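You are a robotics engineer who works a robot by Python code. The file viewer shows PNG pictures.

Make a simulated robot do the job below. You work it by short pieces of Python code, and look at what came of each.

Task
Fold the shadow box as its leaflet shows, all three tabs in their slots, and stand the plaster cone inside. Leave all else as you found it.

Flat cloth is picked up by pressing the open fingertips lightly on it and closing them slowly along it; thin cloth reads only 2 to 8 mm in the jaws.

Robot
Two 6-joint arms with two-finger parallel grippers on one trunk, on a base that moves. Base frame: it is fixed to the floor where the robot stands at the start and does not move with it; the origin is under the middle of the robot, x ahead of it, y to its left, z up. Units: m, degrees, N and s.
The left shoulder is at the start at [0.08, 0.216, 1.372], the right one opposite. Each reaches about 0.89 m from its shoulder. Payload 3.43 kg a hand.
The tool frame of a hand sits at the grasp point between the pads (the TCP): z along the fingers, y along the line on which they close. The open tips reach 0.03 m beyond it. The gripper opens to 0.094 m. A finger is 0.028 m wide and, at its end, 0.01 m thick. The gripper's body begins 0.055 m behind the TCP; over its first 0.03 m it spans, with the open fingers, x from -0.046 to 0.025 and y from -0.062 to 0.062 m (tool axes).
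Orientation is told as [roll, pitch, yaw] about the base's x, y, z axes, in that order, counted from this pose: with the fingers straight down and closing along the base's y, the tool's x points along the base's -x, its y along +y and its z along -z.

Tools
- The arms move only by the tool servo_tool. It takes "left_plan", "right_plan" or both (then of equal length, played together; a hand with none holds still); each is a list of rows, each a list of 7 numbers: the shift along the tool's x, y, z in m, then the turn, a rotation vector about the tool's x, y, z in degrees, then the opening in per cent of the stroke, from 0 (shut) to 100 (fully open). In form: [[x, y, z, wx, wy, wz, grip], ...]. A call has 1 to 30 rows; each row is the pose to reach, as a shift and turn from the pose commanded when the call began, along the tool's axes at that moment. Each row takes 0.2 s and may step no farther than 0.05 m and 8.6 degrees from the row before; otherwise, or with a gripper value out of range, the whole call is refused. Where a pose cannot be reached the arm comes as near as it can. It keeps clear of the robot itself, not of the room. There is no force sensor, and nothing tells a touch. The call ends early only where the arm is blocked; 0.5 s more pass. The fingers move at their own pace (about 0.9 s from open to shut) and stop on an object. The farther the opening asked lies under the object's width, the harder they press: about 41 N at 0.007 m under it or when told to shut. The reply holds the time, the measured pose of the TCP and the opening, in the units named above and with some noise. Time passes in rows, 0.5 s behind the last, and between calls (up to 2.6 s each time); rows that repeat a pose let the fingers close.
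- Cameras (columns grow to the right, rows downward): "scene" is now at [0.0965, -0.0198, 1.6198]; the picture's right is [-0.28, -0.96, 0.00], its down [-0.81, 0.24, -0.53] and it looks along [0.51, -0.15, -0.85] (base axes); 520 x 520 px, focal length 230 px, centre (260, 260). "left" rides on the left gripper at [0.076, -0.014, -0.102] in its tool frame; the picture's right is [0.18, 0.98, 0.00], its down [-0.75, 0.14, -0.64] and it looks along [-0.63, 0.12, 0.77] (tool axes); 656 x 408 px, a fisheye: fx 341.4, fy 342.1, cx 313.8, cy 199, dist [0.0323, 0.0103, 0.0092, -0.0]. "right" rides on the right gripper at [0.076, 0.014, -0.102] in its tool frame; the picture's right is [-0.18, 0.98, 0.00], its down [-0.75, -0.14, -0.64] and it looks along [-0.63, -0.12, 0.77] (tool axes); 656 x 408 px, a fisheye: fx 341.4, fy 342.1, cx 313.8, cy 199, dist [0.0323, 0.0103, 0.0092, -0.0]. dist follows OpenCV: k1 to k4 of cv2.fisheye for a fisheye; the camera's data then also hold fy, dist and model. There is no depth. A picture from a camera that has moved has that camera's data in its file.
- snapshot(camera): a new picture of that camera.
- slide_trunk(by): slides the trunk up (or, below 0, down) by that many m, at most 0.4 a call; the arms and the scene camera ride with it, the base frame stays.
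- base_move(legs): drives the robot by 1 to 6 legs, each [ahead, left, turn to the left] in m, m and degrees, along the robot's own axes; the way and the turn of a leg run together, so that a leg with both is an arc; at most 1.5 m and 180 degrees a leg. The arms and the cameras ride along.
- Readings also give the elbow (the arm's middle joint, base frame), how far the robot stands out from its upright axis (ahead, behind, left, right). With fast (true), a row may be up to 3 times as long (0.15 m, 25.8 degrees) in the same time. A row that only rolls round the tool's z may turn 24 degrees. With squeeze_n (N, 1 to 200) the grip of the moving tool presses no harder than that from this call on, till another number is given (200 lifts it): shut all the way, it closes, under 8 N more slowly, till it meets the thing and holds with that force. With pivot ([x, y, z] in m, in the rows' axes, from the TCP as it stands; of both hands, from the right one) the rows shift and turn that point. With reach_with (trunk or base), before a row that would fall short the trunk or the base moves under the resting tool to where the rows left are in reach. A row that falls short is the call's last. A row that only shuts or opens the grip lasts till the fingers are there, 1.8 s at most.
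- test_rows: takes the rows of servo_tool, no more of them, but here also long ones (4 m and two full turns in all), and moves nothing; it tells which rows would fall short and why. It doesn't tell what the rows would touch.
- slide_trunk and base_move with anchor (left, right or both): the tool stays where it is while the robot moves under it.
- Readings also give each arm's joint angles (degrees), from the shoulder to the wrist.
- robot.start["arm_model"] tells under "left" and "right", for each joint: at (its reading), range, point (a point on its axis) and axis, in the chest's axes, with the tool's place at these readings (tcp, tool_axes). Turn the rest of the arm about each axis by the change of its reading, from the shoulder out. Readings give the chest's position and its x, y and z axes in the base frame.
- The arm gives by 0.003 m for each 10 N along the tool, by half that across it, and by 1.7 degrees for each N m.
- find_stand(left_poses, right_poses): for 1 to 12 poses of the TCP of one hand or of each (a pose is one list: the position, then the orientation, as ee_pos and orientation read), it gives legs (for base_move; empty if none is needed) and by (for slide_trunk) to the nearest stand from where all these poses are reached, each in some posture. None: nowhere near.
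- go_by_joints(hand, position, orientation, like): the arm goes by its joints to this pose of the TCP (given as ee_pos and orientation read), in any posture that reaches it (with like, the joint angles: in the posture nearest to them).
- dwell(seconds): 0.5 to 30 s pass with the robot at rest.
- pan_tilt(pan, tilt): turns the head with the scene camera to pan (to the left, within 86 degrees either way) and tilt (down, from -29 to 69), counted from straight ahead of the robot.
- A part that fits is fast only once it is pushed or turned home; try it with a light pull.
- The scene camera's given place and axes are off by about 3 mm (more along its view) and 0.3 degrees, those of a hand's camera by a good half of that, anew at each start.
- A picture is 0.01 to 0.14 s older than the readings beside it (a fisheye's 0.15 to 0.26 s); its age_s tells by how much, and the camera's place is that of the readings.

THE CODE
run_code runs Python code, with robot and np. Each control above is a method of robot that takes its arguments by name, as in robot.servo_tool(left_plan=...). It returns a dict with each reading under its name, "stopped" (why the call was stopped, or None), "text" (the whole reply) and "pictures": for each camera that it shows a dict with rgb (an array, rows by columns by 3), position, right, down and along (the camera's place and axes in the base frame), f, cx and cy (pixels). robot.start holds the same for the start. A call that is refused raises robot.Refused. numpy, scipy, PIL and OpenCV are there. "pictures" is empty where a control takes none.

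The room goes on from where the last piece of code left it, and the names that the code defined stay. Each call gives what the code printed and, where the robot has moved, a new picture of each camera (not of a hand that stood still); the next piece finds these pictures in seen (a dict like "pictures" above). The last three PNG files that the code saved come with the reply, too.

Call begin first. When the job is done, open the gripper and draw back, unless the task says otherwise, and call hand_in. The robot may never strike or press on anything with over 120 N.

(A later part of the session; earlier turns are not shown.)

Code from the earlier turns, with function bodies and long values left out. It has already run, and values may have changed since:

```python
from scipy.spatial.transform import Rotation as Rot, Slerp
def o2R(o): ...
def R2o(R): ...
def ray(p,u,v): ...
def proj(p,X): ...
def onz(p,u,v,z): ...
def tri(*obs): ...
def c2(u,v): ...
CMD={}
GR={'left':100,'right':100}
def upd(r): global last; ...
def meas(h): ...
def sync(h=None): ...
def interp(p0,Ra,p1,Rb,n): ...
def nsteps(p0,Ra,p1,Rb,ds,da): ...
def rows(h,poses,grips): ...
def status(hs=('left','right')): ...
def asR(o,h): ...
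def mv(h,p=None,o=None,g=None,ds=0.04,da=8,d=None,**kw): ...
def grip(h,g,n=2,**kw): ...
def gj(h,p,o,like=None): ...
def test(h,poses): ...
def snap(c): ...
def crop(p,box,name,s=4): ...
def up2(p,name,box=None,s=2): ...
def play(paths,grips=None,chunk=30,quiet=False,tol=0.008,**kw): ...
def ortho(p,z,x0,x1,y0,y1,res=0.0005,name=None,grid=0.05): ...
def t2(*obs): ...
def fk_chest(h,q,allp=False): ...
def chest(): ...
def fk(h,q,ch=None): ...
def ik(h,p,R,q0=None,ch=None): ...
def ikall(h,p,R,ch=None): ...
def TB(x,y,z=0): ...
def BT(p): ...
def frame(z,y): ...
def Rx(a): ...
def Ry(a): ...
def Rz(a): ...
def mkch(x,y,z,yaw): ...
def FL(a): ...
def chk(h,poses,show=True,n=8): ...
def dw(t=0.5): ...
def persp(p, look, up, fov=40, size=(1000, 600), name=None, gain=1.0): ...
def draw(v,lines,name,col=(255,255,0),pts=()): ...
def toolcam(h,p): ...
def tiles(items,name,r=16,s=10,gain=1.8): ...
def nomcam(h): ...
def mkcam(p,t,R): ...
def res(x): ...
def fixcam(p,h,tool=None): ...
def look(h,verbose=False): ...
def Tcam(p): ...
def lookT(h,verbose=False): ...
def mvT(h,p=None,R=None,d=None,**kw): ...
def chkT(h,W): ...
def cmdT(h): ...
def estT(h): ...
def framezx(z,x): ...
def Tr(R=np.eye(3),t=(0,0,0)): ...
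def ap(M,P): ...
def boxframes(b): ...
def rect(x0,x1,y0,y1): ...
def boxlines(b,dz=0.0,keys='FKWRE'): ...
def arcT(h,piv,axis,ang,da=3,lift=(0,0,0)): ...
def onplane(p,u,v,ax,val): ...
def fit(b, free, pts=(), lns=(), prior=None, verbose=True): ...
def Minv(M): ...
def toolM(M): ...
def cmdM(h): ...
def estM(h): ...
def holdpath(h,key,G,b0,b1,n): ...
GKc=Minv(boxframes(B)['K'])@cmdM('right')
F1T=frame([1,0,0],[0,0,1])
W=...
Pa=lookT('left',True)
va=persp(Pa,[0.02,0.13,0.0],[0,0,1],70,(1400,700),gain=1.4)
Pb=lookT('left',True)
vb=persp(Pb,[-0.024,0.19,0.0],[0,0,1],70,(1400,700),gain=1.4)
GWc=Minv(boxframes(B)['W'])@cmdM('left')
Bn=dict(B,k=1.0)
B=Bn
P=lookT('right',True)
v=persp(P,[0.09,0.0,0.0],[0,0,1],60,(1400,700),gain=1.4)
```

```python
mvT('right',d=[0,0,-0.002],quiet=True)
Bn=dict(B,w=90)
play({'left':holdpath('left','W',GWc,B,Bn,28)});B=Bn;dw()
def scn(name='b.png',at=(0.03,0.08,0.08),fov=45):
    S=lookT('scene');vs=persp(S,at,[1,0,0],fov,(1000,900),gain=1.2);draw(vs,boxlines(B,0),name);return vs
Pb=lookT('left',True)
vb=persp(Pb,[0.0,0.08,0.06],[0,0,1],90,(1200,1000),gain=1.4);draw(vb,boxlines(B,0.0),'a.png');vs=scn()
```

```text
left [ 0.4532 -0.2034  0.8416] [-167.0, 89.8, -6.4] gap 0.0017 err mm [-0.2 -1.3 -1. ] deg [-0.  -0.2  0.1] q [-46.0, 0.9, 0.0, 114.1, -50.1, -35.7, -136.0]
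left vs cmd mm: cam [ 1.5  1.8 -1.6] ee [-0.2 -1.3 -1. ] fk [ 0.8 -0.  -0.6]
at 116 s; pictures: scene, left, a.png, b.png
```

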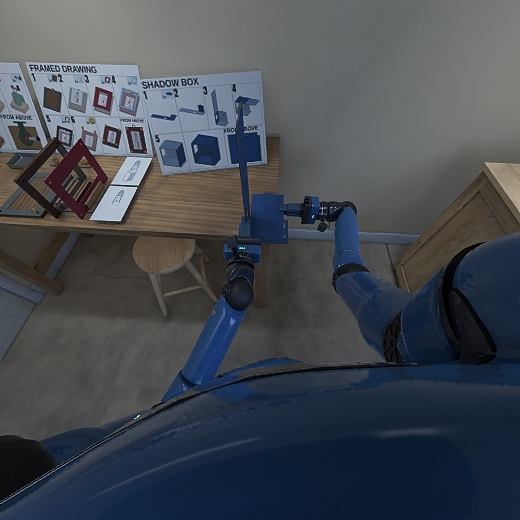

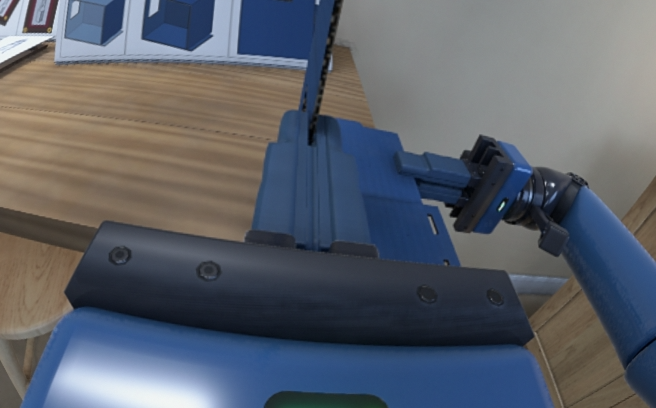

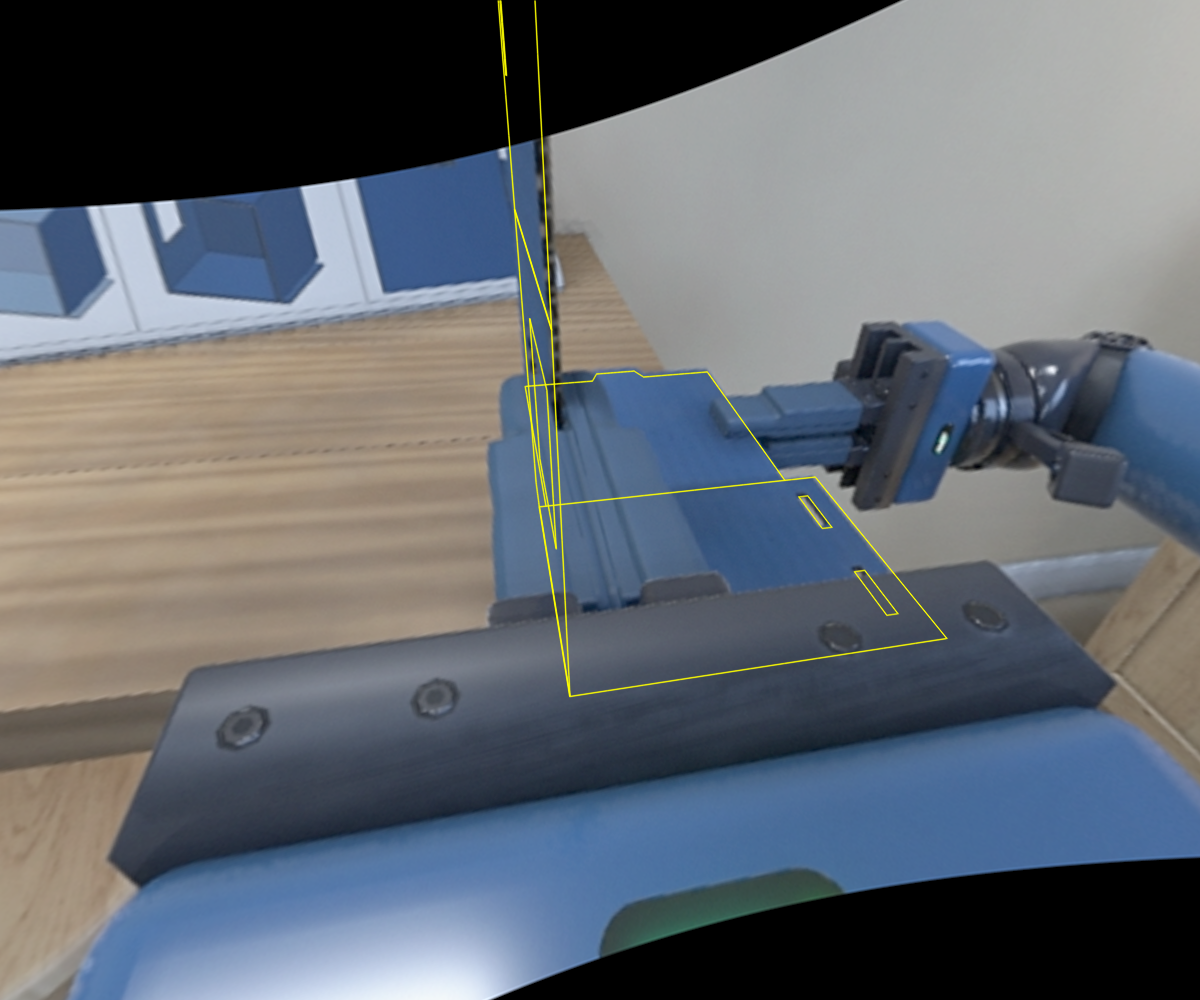

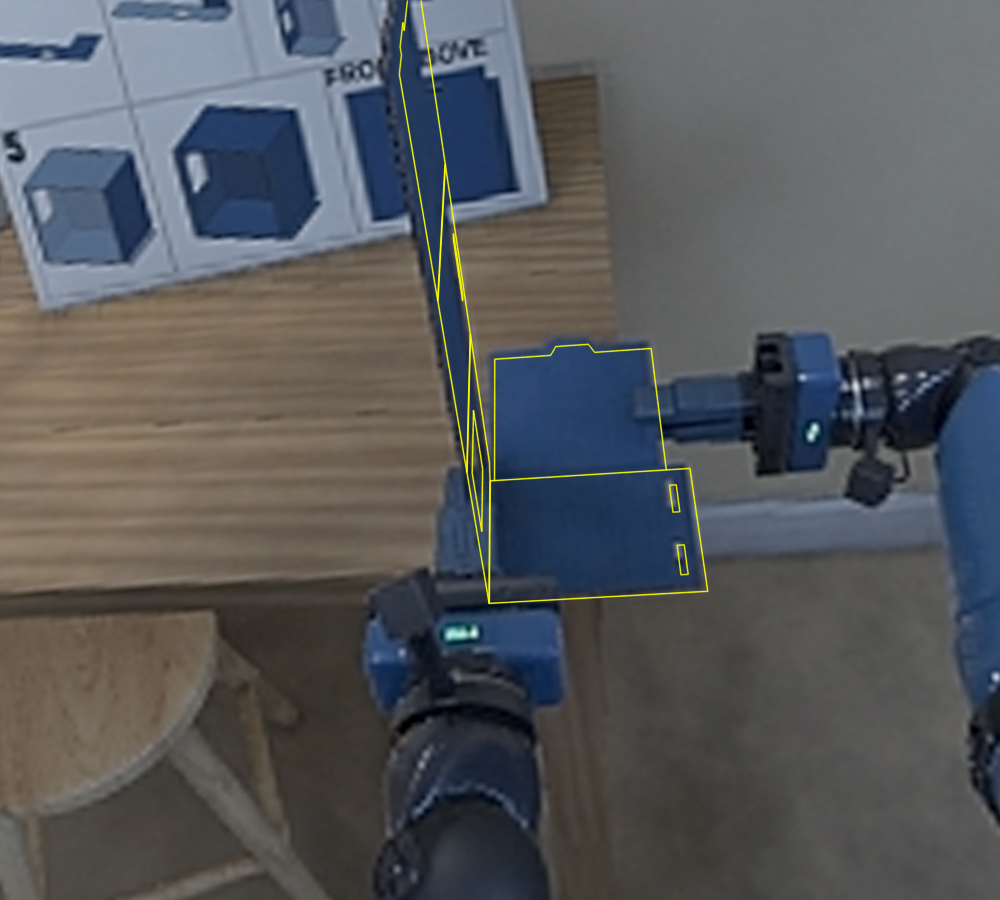

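```python
def lview(name='a.png',at=(0.0,0.06,0.06),fov=90,dz=0.0,h='left',size=(1200,1000),gain=1.4):
    Pb=lookT(h,True);vb=persp(Pb,at,[0,0,1],fov,size,gain=gain);draw(vb,boxlines(B,dz),name);return vb
Bn=dict(B,w=108)
play({'left':holdpath('left','W',GWc,B,Bn,7)});B=Bn;dw()
vb=lview();vs=scn()
```

```text
left [ 0.4435 -0.228   0.8375] [-90.3, 72.2, 70.5] gap 0.0017 err mm [-0.5  0.6 -0.5] deg [-0.2 -0.   0.3] q [-50.1, 2.7, 0.0, 111.2, -55.8, -38.2, -148.8]
left vs cmd mm: cam [ 1.4  1.9 -1.5] ee [-0.5  0.5 -0.5] fk [ 0.4 -0.1 -0.9]
at 118 s; pictures: scene, left, a.png, b.png
```

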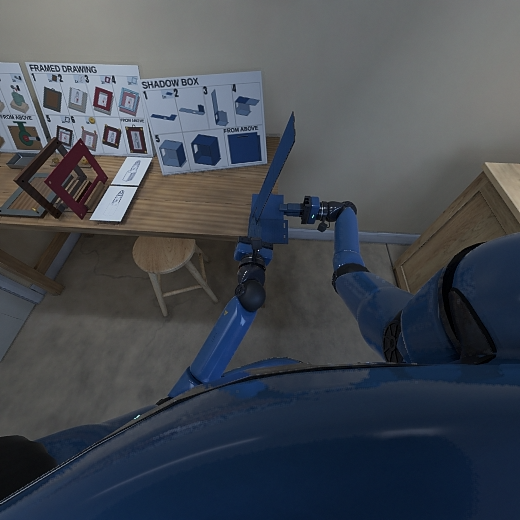

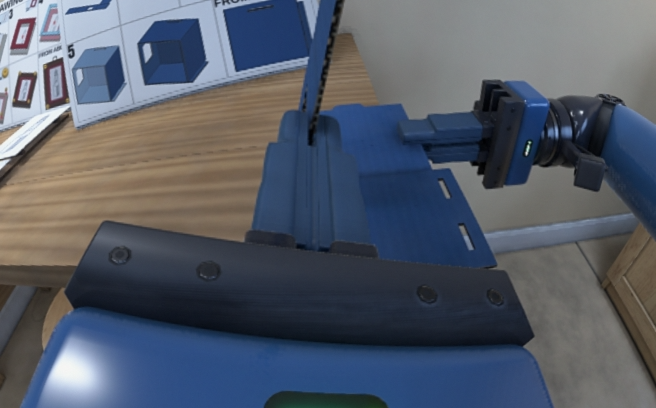

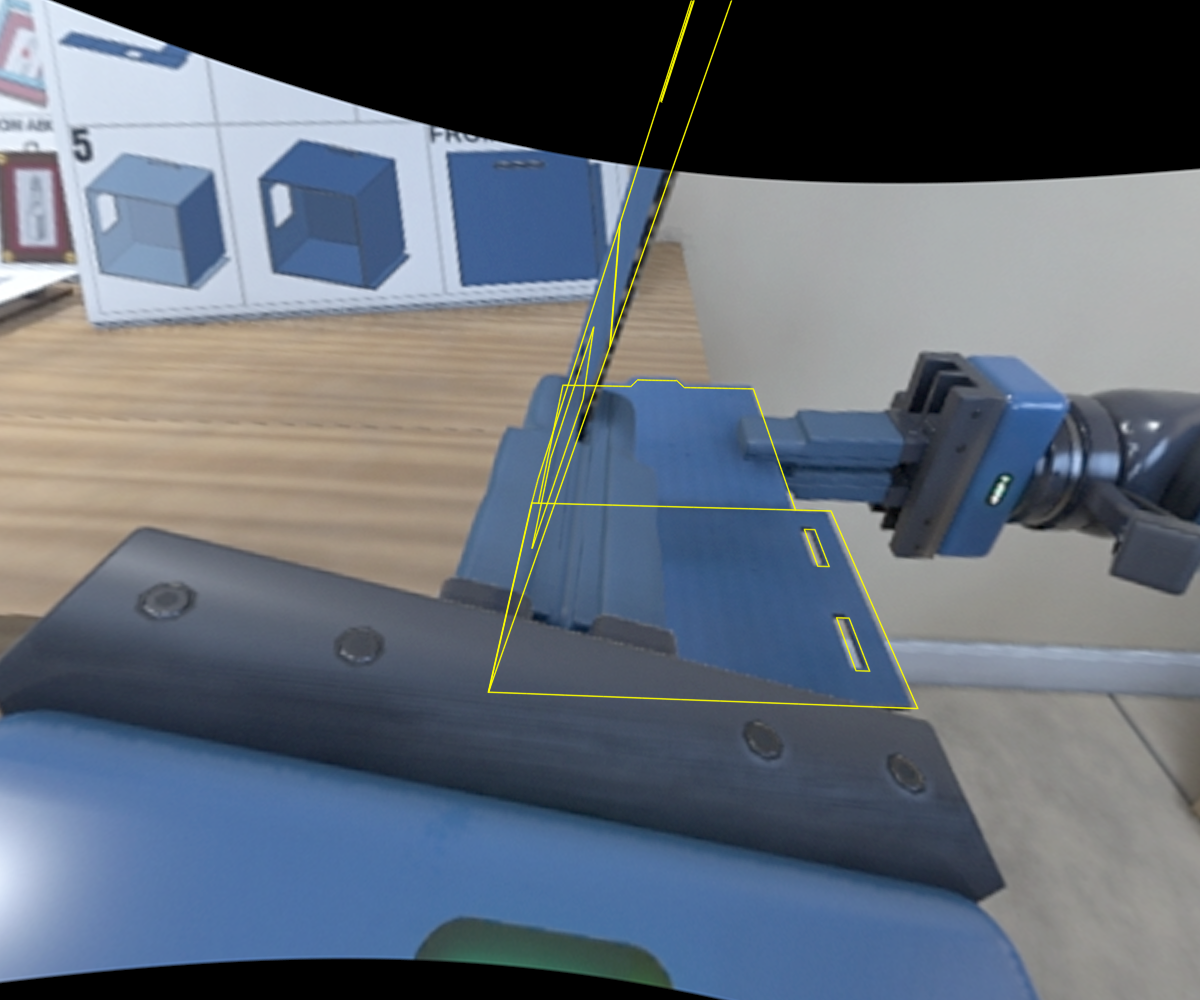

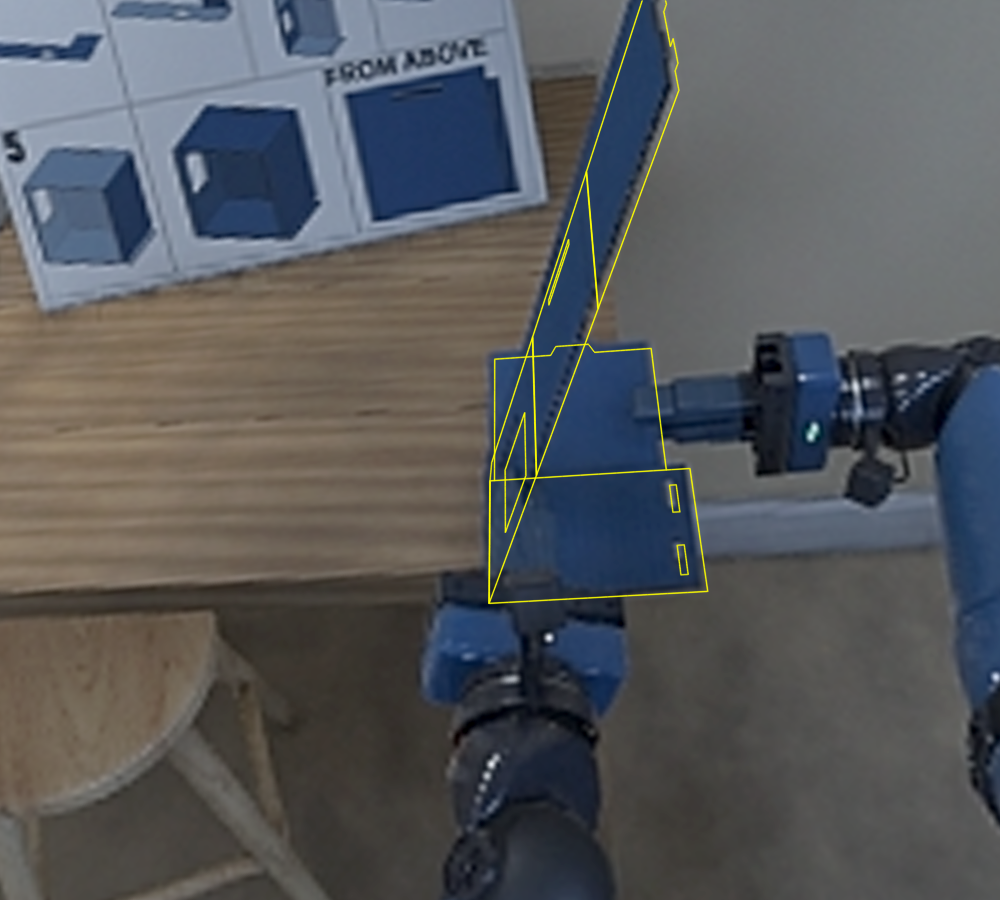

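```python
def goB(h,key,G,n,**kw):
    global B
    Bn=dict(B,**kw);play({h:holdpath(h,key,G,B,Bn,n)});B=Bn
goB('left','W',GWc,6,w=123);dw(1.0)
vb=lview('c.png')
goB('left','W',GWc,10,w=88)
goB('right','K',GKc,8,k=30)
grip('right',0);dw()
grip('left',15,quiet=True);grip('left',40,quiet=True);grip('left',80);dw(1.0)
vb=lview();vs=scn()
```

```text
left [ 0.4369 -0.2497  0.8278] [-90.1, 57.1, 70.6] gap 0.0017 err mm [-0.  -1.   0.1] deg [-0.1 -0.   0.2] q [-53.0, 4.1, 0.0, 107.7, -61.0, -39.4, -158.6]
left vs cmd mm: cam [ 1.3  1.2 -1.9] ee [ 0.1 -0.9  0.3] fk [ 0.6 -0.9  0.4]
left [ 0.4549 -0.1991  0.8421] [92.5, 88.1, -107.2] gap 0.0017 err mm [ 0.4 -0.  -0.5] deg [ 0.1 -0.1 -0.2] q [-45.5, 0.7, 0.0, 114.5, -49.0, -35.4, -135.0]
right [ 0.5593 -0.3769  0.7762] [90.3, -30.1, -19.8] gap 0.0067 err mm [ 1.  -0.2 -0. ] deg [ 0.2 -0.2 -0.1] q [28.3, 30.4, 0.0, 60.4, 90.3, -98.6, -29.3]
right [ 0.5592 -0.3767  0.7763] [90.1, -29.9, -19.7] gap 0.0019 err mm [ 0.9 -0.   0.1] deg [ 0.1  0.1 -0.2] q [28.3, 30.4, 0.0, 60.5, 90.2, -98.6, -29.1]
left [ 0.4549 -0.2004  0.8424] [83.8, 88.1, -115.5] gap 0.0746 err mm [ 0.4 -1.3 -0.2] deg [0.2 0.2 0.2] q [-45.6, 0.8, 0.0, 114.5, -49.0, -35.9, -134.9]
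left vs cmd mm: cam [ 0.8  1.4 -2.3] ee [ 0.4 -1.3 -0.3] fk [ 1.  -0.5 -0.1]
at 131 s; pictures: scene, right, left, c.png, a.png, b.png
```

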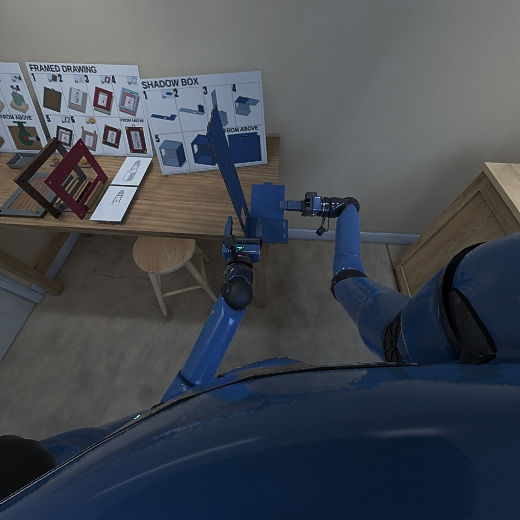

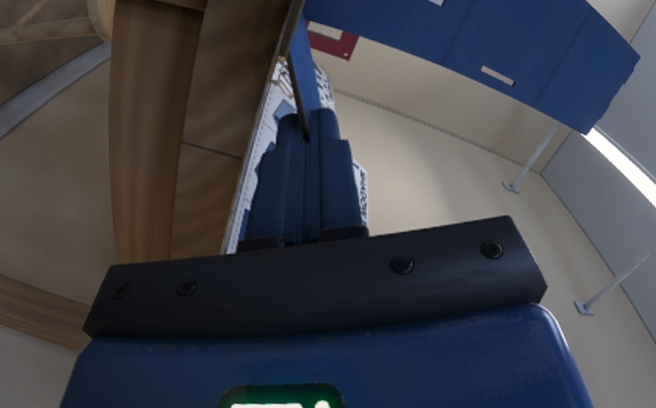

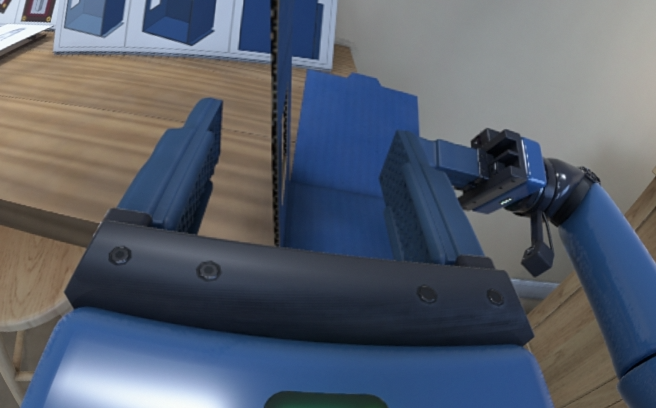

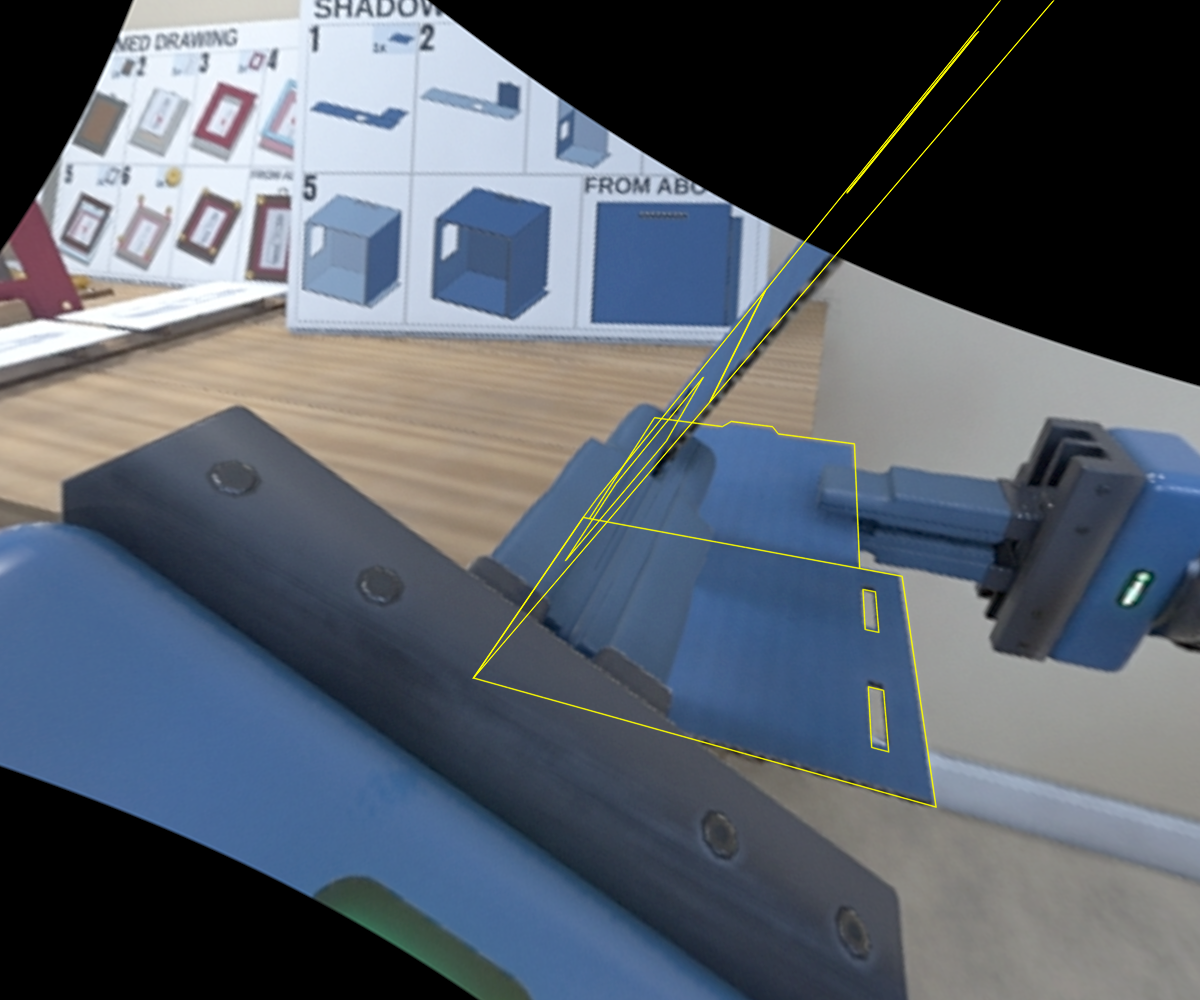

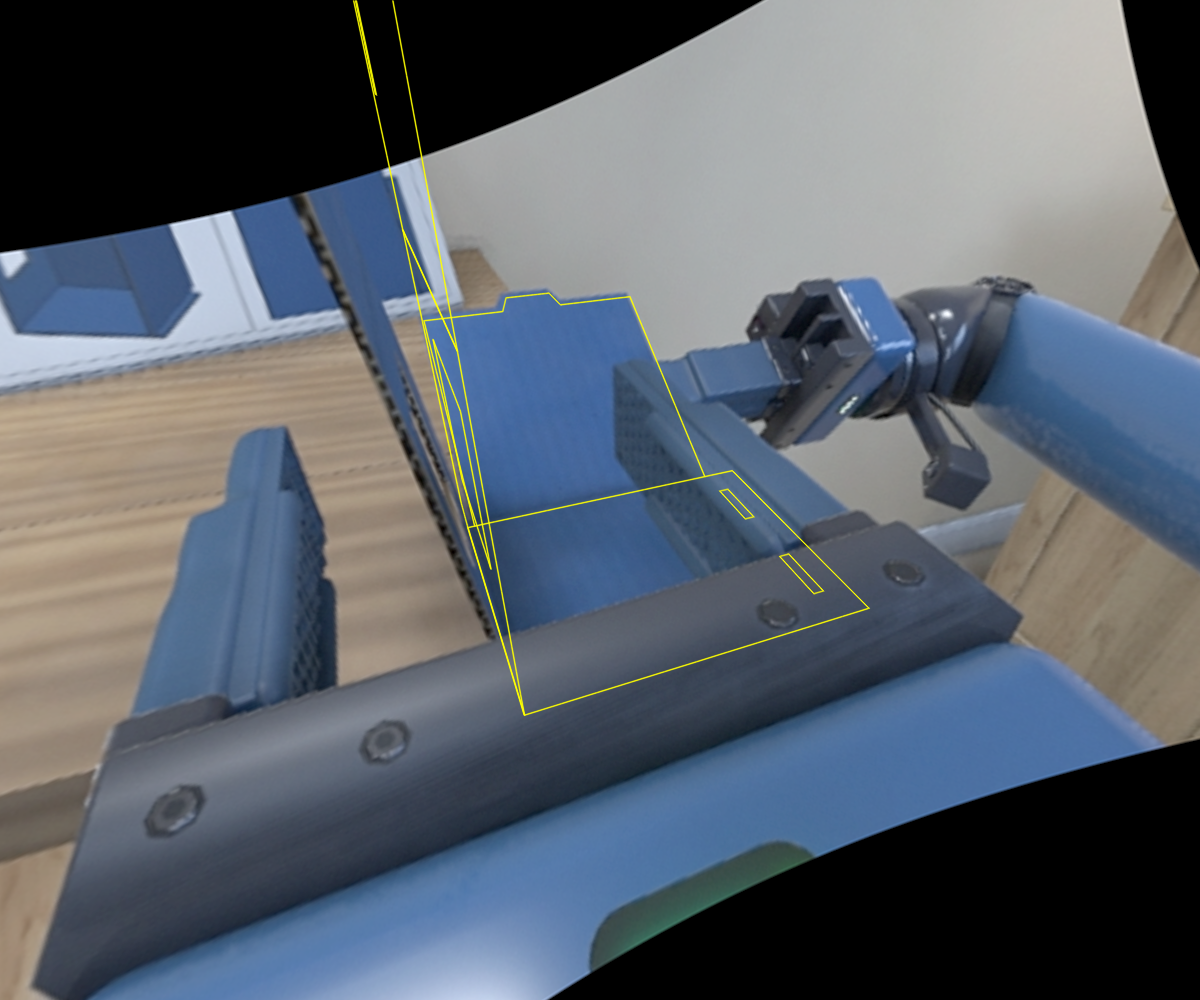

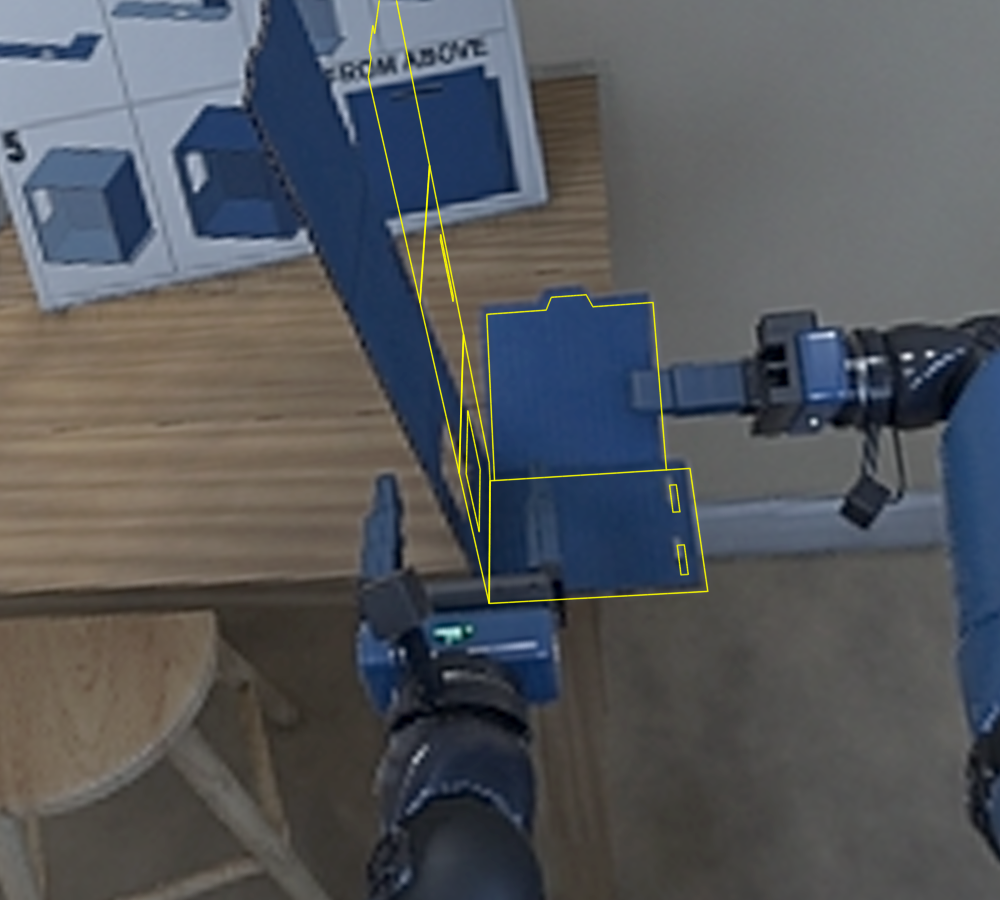

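```python
Bt=fit(B,['w','y'],lns=[(vb,'W',(0,0,0),(0,0.1,0),uv) for uv in[(299,203),(347,320),(400,440),(488,630)]],prior={'y':0.002})
Bt2=fit(Bt,['r','e'],pts=[(vs,'E',(0,0.1165,0),(246,108))],lns=[(vs,'R',(0,0,0),(0,0.1,0),(352,323))])
```

```text
{'x': -0.024, 'y': 0.0939, 'z': 0.0016, 'yaw': 0, 'k': 30, 'w': 80.1183, 'r': 0, 'e': 0} res [-0.3  0.2  0.3 -0.2 -0.1]
{'x': -0.024, 'y': 0.0939, 'z': 0.0016, 'yaw': 0, 'k': 30, 'w': 80.1183, 'r': -1.1559, 'e': 0.7979} res [ 0.4  0.1  0.7 -0. ]
at 131 s; pictures: none, as the robot has not moved
```

```python
goB('left','W',GWc,3,w=80.2)
grip('left',12,n=3,quiet=True)
grip('right',7,quiet=True)
grip('left',0)
goB('right','K',GKc,8,k=-1)
W=[toolM(boxframes(dict(B,w=a))['W']@GWc) for a in(100,120,138)];chk('left',W);test('left',W)
goB('left','W',GWc,14,w=125)
goB('left','W',GWc,6,w=138);dw(0.5)
vb=lview();vs=scn()
```

```text
left [ 0.4588 -0.1881  0.8408] [90.8, 80.3, -108.6] gap 0.0746 err mm [ 0.2 -0.6 -0.5] deg [ 0.1 -0.2  0.1] q [-43.7, -0.2, 0.0, 115.1, -47.2, -34.2, -128.6]
left [ 0.4588 -0.1878  0.8398] [90.7, 80.4, -108.8] gap 0.002 err mm [ 0.2 -0.3 -1.5] deg [ 0.2 -0.2  0. ] q [-43.7, -0.2, 0.0, 115.1, -47.1, -34.1, -128.8]
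right [ 0.5642 -0.3775  0.7529] [90.4, 0.9, -19.6] gap 0.0061 err mm [-0.2  1.4  2.4] deg [ 0.3 -0.2 -0.1] q [28.2, 32.8, 0.0, 51.7, 89.6, -98.6, -4.7]
[ -48    2  113  -53  -37 -144] margin 28 min|j6| 35 res 0.0
[ -52    4  109  -59  -39 -157] margin 15 min|j6| 38 res 0.0
[ -55    5  104  -66  -40 -168] margin 4 min|j6| 39 res 0.0
every row is in reach
left [ 0.4375 -0.2511  0.825 ] [-90.3, 54.8, 71.0] gap 0.0023 err mm [ 1.5  0.1 -0.9] deg [ 0.1 -0.2  0.7] q [-53.5, 4.5, 0.0, 106.9, -62.6, -40.1, -159.4]
STOPPED/short None []
left [ 0.4293 -0.2647  0.8219] [-93.0, 42.4, 68.8] gap 0.0023 err mm [-1.6  1.   9.7] deg [-1.1 -1.9  0.3] q [-55.2, 5.0, 0.0, 103.8, -69.0, -39.0, -165.4]
Traceback (most recent call last):
  File "code41", line 9, in <module>
    goB('left','W',GWc,6,w=138);dw(0.5)
    ~~~^^^^^^^^^^^^^^^^^^^^^^^^
  File "code39", line 4, in goB
    Bn=dict(B,**kw);play({h:holdpath(h,key,G,B,Bn,n)});B=Bn
                    ~~~~^^^^^^^^^^^^^^^^^^^^^^^^^^^^^^
  File "code6", line 23, in play
    raise RuntimeError('move not completed')
RuntimeError: move not completed
at 142 s; pictures: scene, right, left
```

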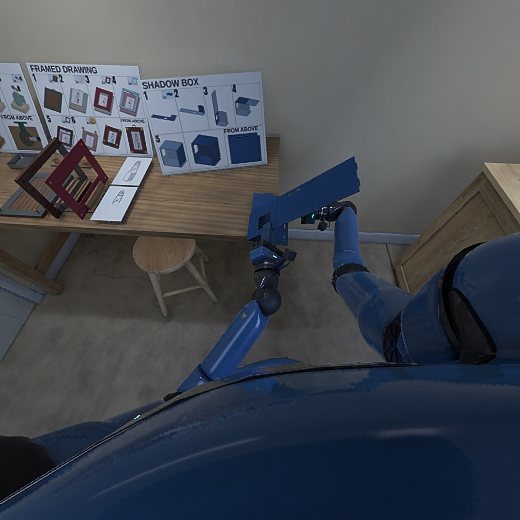

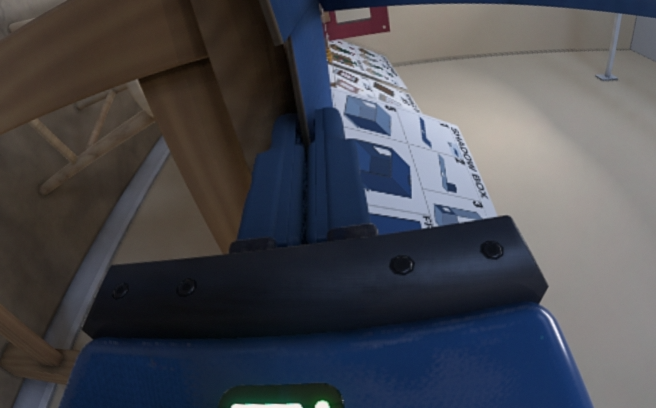

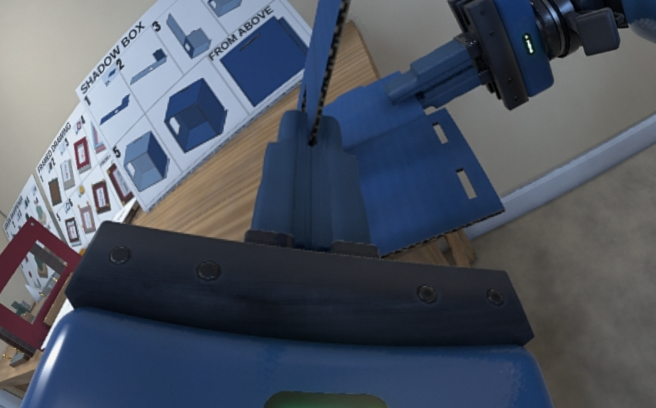

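```python
print(last['text'])
B['w']=138
vb=lview();vr=lview('b.png',at=(0.06,0.05,0.02),h='right',fov=70)
CMD['left']=toolM(boxframes(B)['W']@GWc)
Bn=dict(B,w=115);play({'left':holdpath('left','W',GWc,B,Bn,8)},tol=0.03);B=Bn;dw();status()
vb=lview('c.png')
```

```text
clock: 142.2
left_ee_pos: [0.4293, -0.2647, 0.8219]
left_orientation: [-93.0, 42.4, 68.8]
left_finger_gap: 0.0023
left_joint angles: [-55.2, 5.0, 0.0, 103.8, -69.0, -39.0, -165.4]
left_elbow: [0.06, 0.0568, 0.7447]
right_ee_pos: [0.5639, -0.3777, 0.7533]
right_orientation: [90.4, 0.6, -19.7]
right_finger_gap: 0.0061
right_joint angles: [28.2, 32.9, 0.0, 51.4, 89.5, -98.5, -5.0]
right_elbow: [0.2217, -0.4258, 0.8205]
left joints allow a turn about the tool's z of: [0.0, -340.0]
trunk travel left (down, up): [-0.434, 0.406]
robot x, y, heading: [-0.0642, -0.0998, 0.1]
stands out: [0.647, 0.391, 0.368, 0.521]
chest position: [-0.062, -0.0998, 1.1035]
chest axes: [[1.0, -0.0002, 0.0018], [0.0002, 1.0, -0.0007], [-0.0018, 0.0007, 1.0]]
head pan, tilt: [-16.4, 58.1]
left vs cmd mm: cam [ 1.4  1.  -1.7] ee [0. 0. 0.] fk [-0.1  0.2 -0.1]
right vs cmd mm: cam [ 0.  -0.9  3.9] ee [-0.5  1.2  2.8] fk [-0.9  0.9  3.3]
left [ 0.4412 -0.2378  0.8352] [-89.4, 65.2, 71.3] gap 0.002 err mm [0.6 0.5 1.3] deg [-0.1  0.3  0.3] q [-51.3, 3.5, 0.0, 110.0, -57.1, -39.1, -154.5]
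left [ 0.4412 -0.2378  0.8353] [-89.4, 65.2, 71.3] gap 0.002 err mm [0.6 0.5 1.4] deg [-0.1  0.3  0.3] q [-51.4, 3.5, 0.0, 110.0, -57.2, -39.2, -154.5]
right [ 0.565  -0.3792  0.7519] [90.2, 0.7, -19.6] gap 0.006 err mm [ 0.6 -0.3  1.4] deg [ 0.1 -0.3 -0.1] q [28.2, 32.9, 0.0, 51.6, 89.5, -98.6, -4.9]
left vs cmd mm: cam [ 1.3  0.6 -2. ] ee [0.6 0.5 1.4] fk [ 1.  -0.7  1.6]
at 145 s; pictures: scene, left, a.png, b.png, c.png
```

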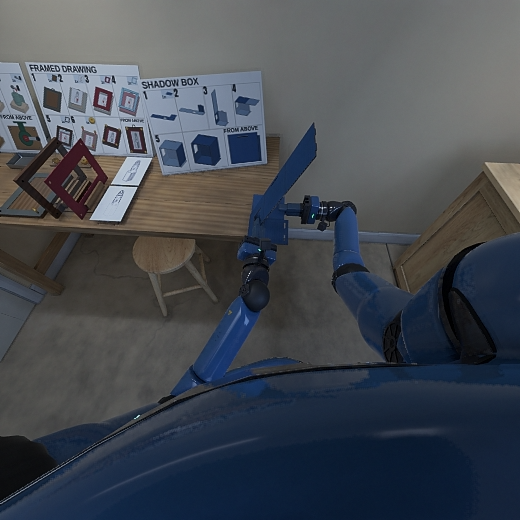

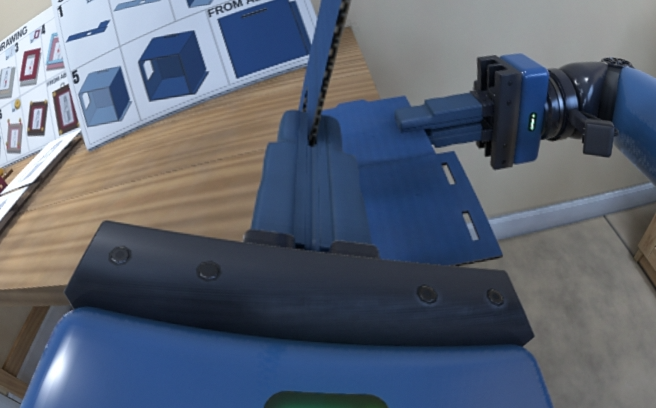

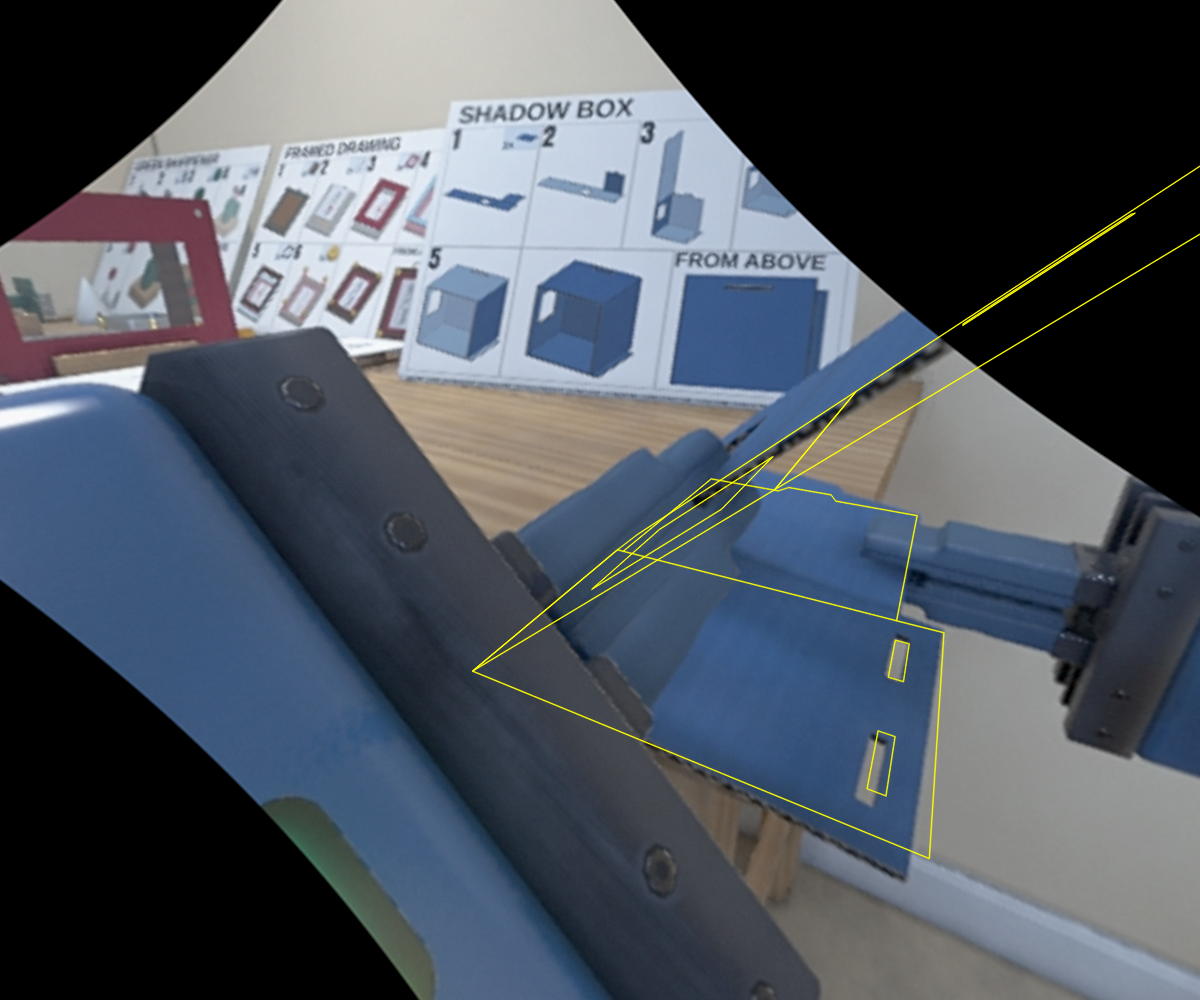

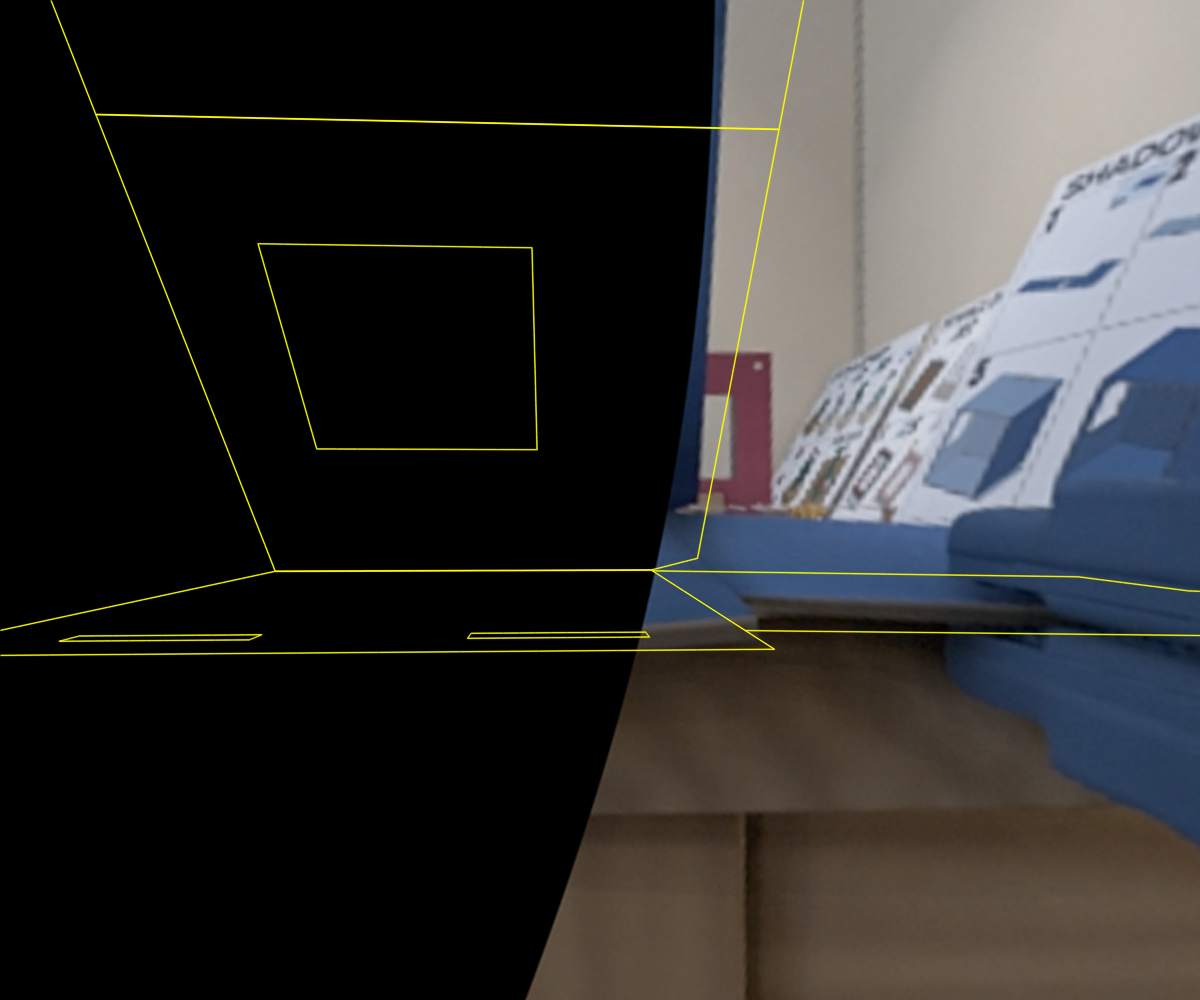

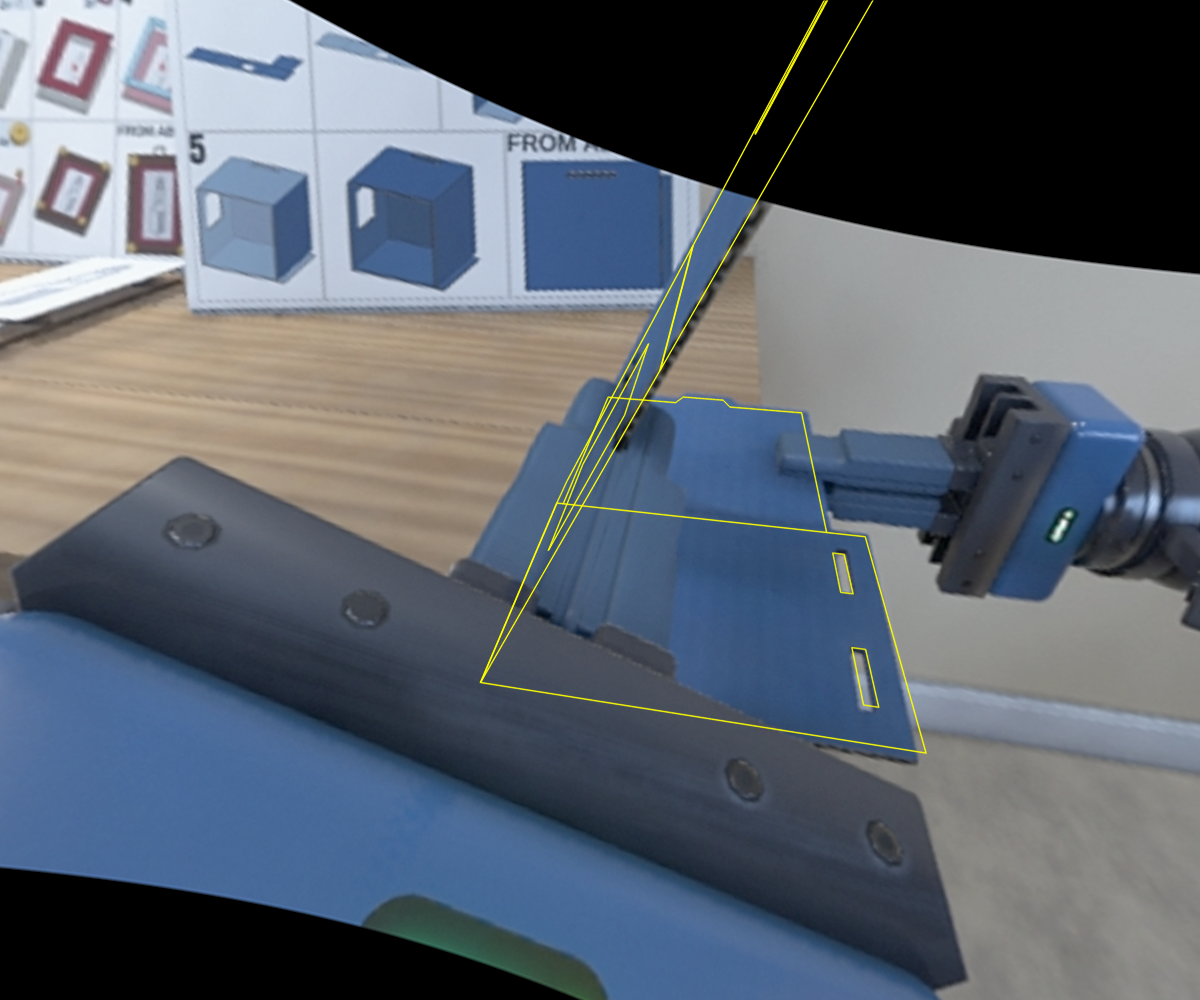

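```python
def play(paths,grips=None,chunk=30,quiet=False,tol=0.006,**kw):
    grips=grips or {}
    n=max(len(v) for v in paths.values())
    paths={h:v+[v[-1]]*(n-len(v)) for h,v in paths.items()}
    G={}
    for h in paths:
        g=grips.get(h,GR[h]); G[h]=list(g)+[g[-1]]*(n-len(g)) if np.ndim(g) else [g]*n
    i=0
    while i<n:
        j=min(n,i+chunk)
        for h in paths:
            while j>i+1 and any(np.degrees(Rot.from_matrix(CMD[h][1].T@R).magnitude())>170 for p,R in paths[h][i:j]): j-=1
        r=upd(robot.servo_tool(**{h+'_plan':rows(h,paths[h][i:j],G[h][i:j]) for h in paths},**kw))
        for h in paths: CMD[h]=paths[h][j-1];GR[h]=G[h][j-1]
        extra=[l for l in r['text'].split('\n') if l.split(':')[0] not in r]
        bad=any(np.linalg.norm(meas(h)[0]-CMD[h][0])>tol for h in paths)
        if extra and not quiet: print(extra)
        if r['stopped'] or bad:
            print('STOPPED/short',r['stopped']);print(r['text']);status(paths.keys())
            raise RuntimeError('move not completed (CMD not resynced)')
        i=j
    if not quiet: status(paths.keys())
    return True
goB('left','W',GWc,10,w=84)
goB('right','K',GKc,8,k=30)
grip('left',15,quiet=True);grip('right',0);grip('left',40,quiet=True);grip('left',80);dw(1.0)
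vb=lview();vs=scn();vr=lview('c.png',at=(0.06,0.05,0.06),h='right',fov=90)
```

```text
left [ 0.4561 -0.1937  0.8433] [86.4, 84.0, -113.6] gap 0.002 err mm [-0.5 -0.6  1.2] deg [ 0.1  0.3 -0.5] q [-44.4, 0.2, 0.0, 115.3, -46.1, -35.1, -133.4]
right [ 0.5573 -0.377   0.7773] [89.8, -29.9, -19.8] gap 0.0057 err mm [-1.  -0.3  1.1] deg [-0.1  0.2 -0.4] q [28.3, 30.1, 0.0, 61.2, 90.1, -98.4, -28.6]
right [ 0.5582 -0.3766  0.7782] [90.0, -30.0, -19.5] gap 0.0016 err mm [-0.1  0.1  2. ] deg [-0. -0. -0.] q [28.3, 30.3, 0.0, 61.0, 90.2, -98.7, -28.7]
left [ 0.4571 -0.194   0.8409] [88.4, 84.3, -111.0] gap 0.075 err mm [ 0.5 -0.9 -1.2] deg [0.3 0.  0.1] q [-44.8, 0.3, 0.0, 114.9, -47.9, -35.4, -132.1]
left vs cmd mm: cam [ 0.8  0.6 -1.8] ee [ 0.5 -0.9 -1.2] fk [ 0.  -1.8 -0.4]
right vs cmd mm: cam [0.5 0.9 3.7] ee [0.  0.1 2. ] fk [ 0.3 -0.2  2.4]
at 155 s; pictures: scene, right, left, a.png, b.png, c.png
```

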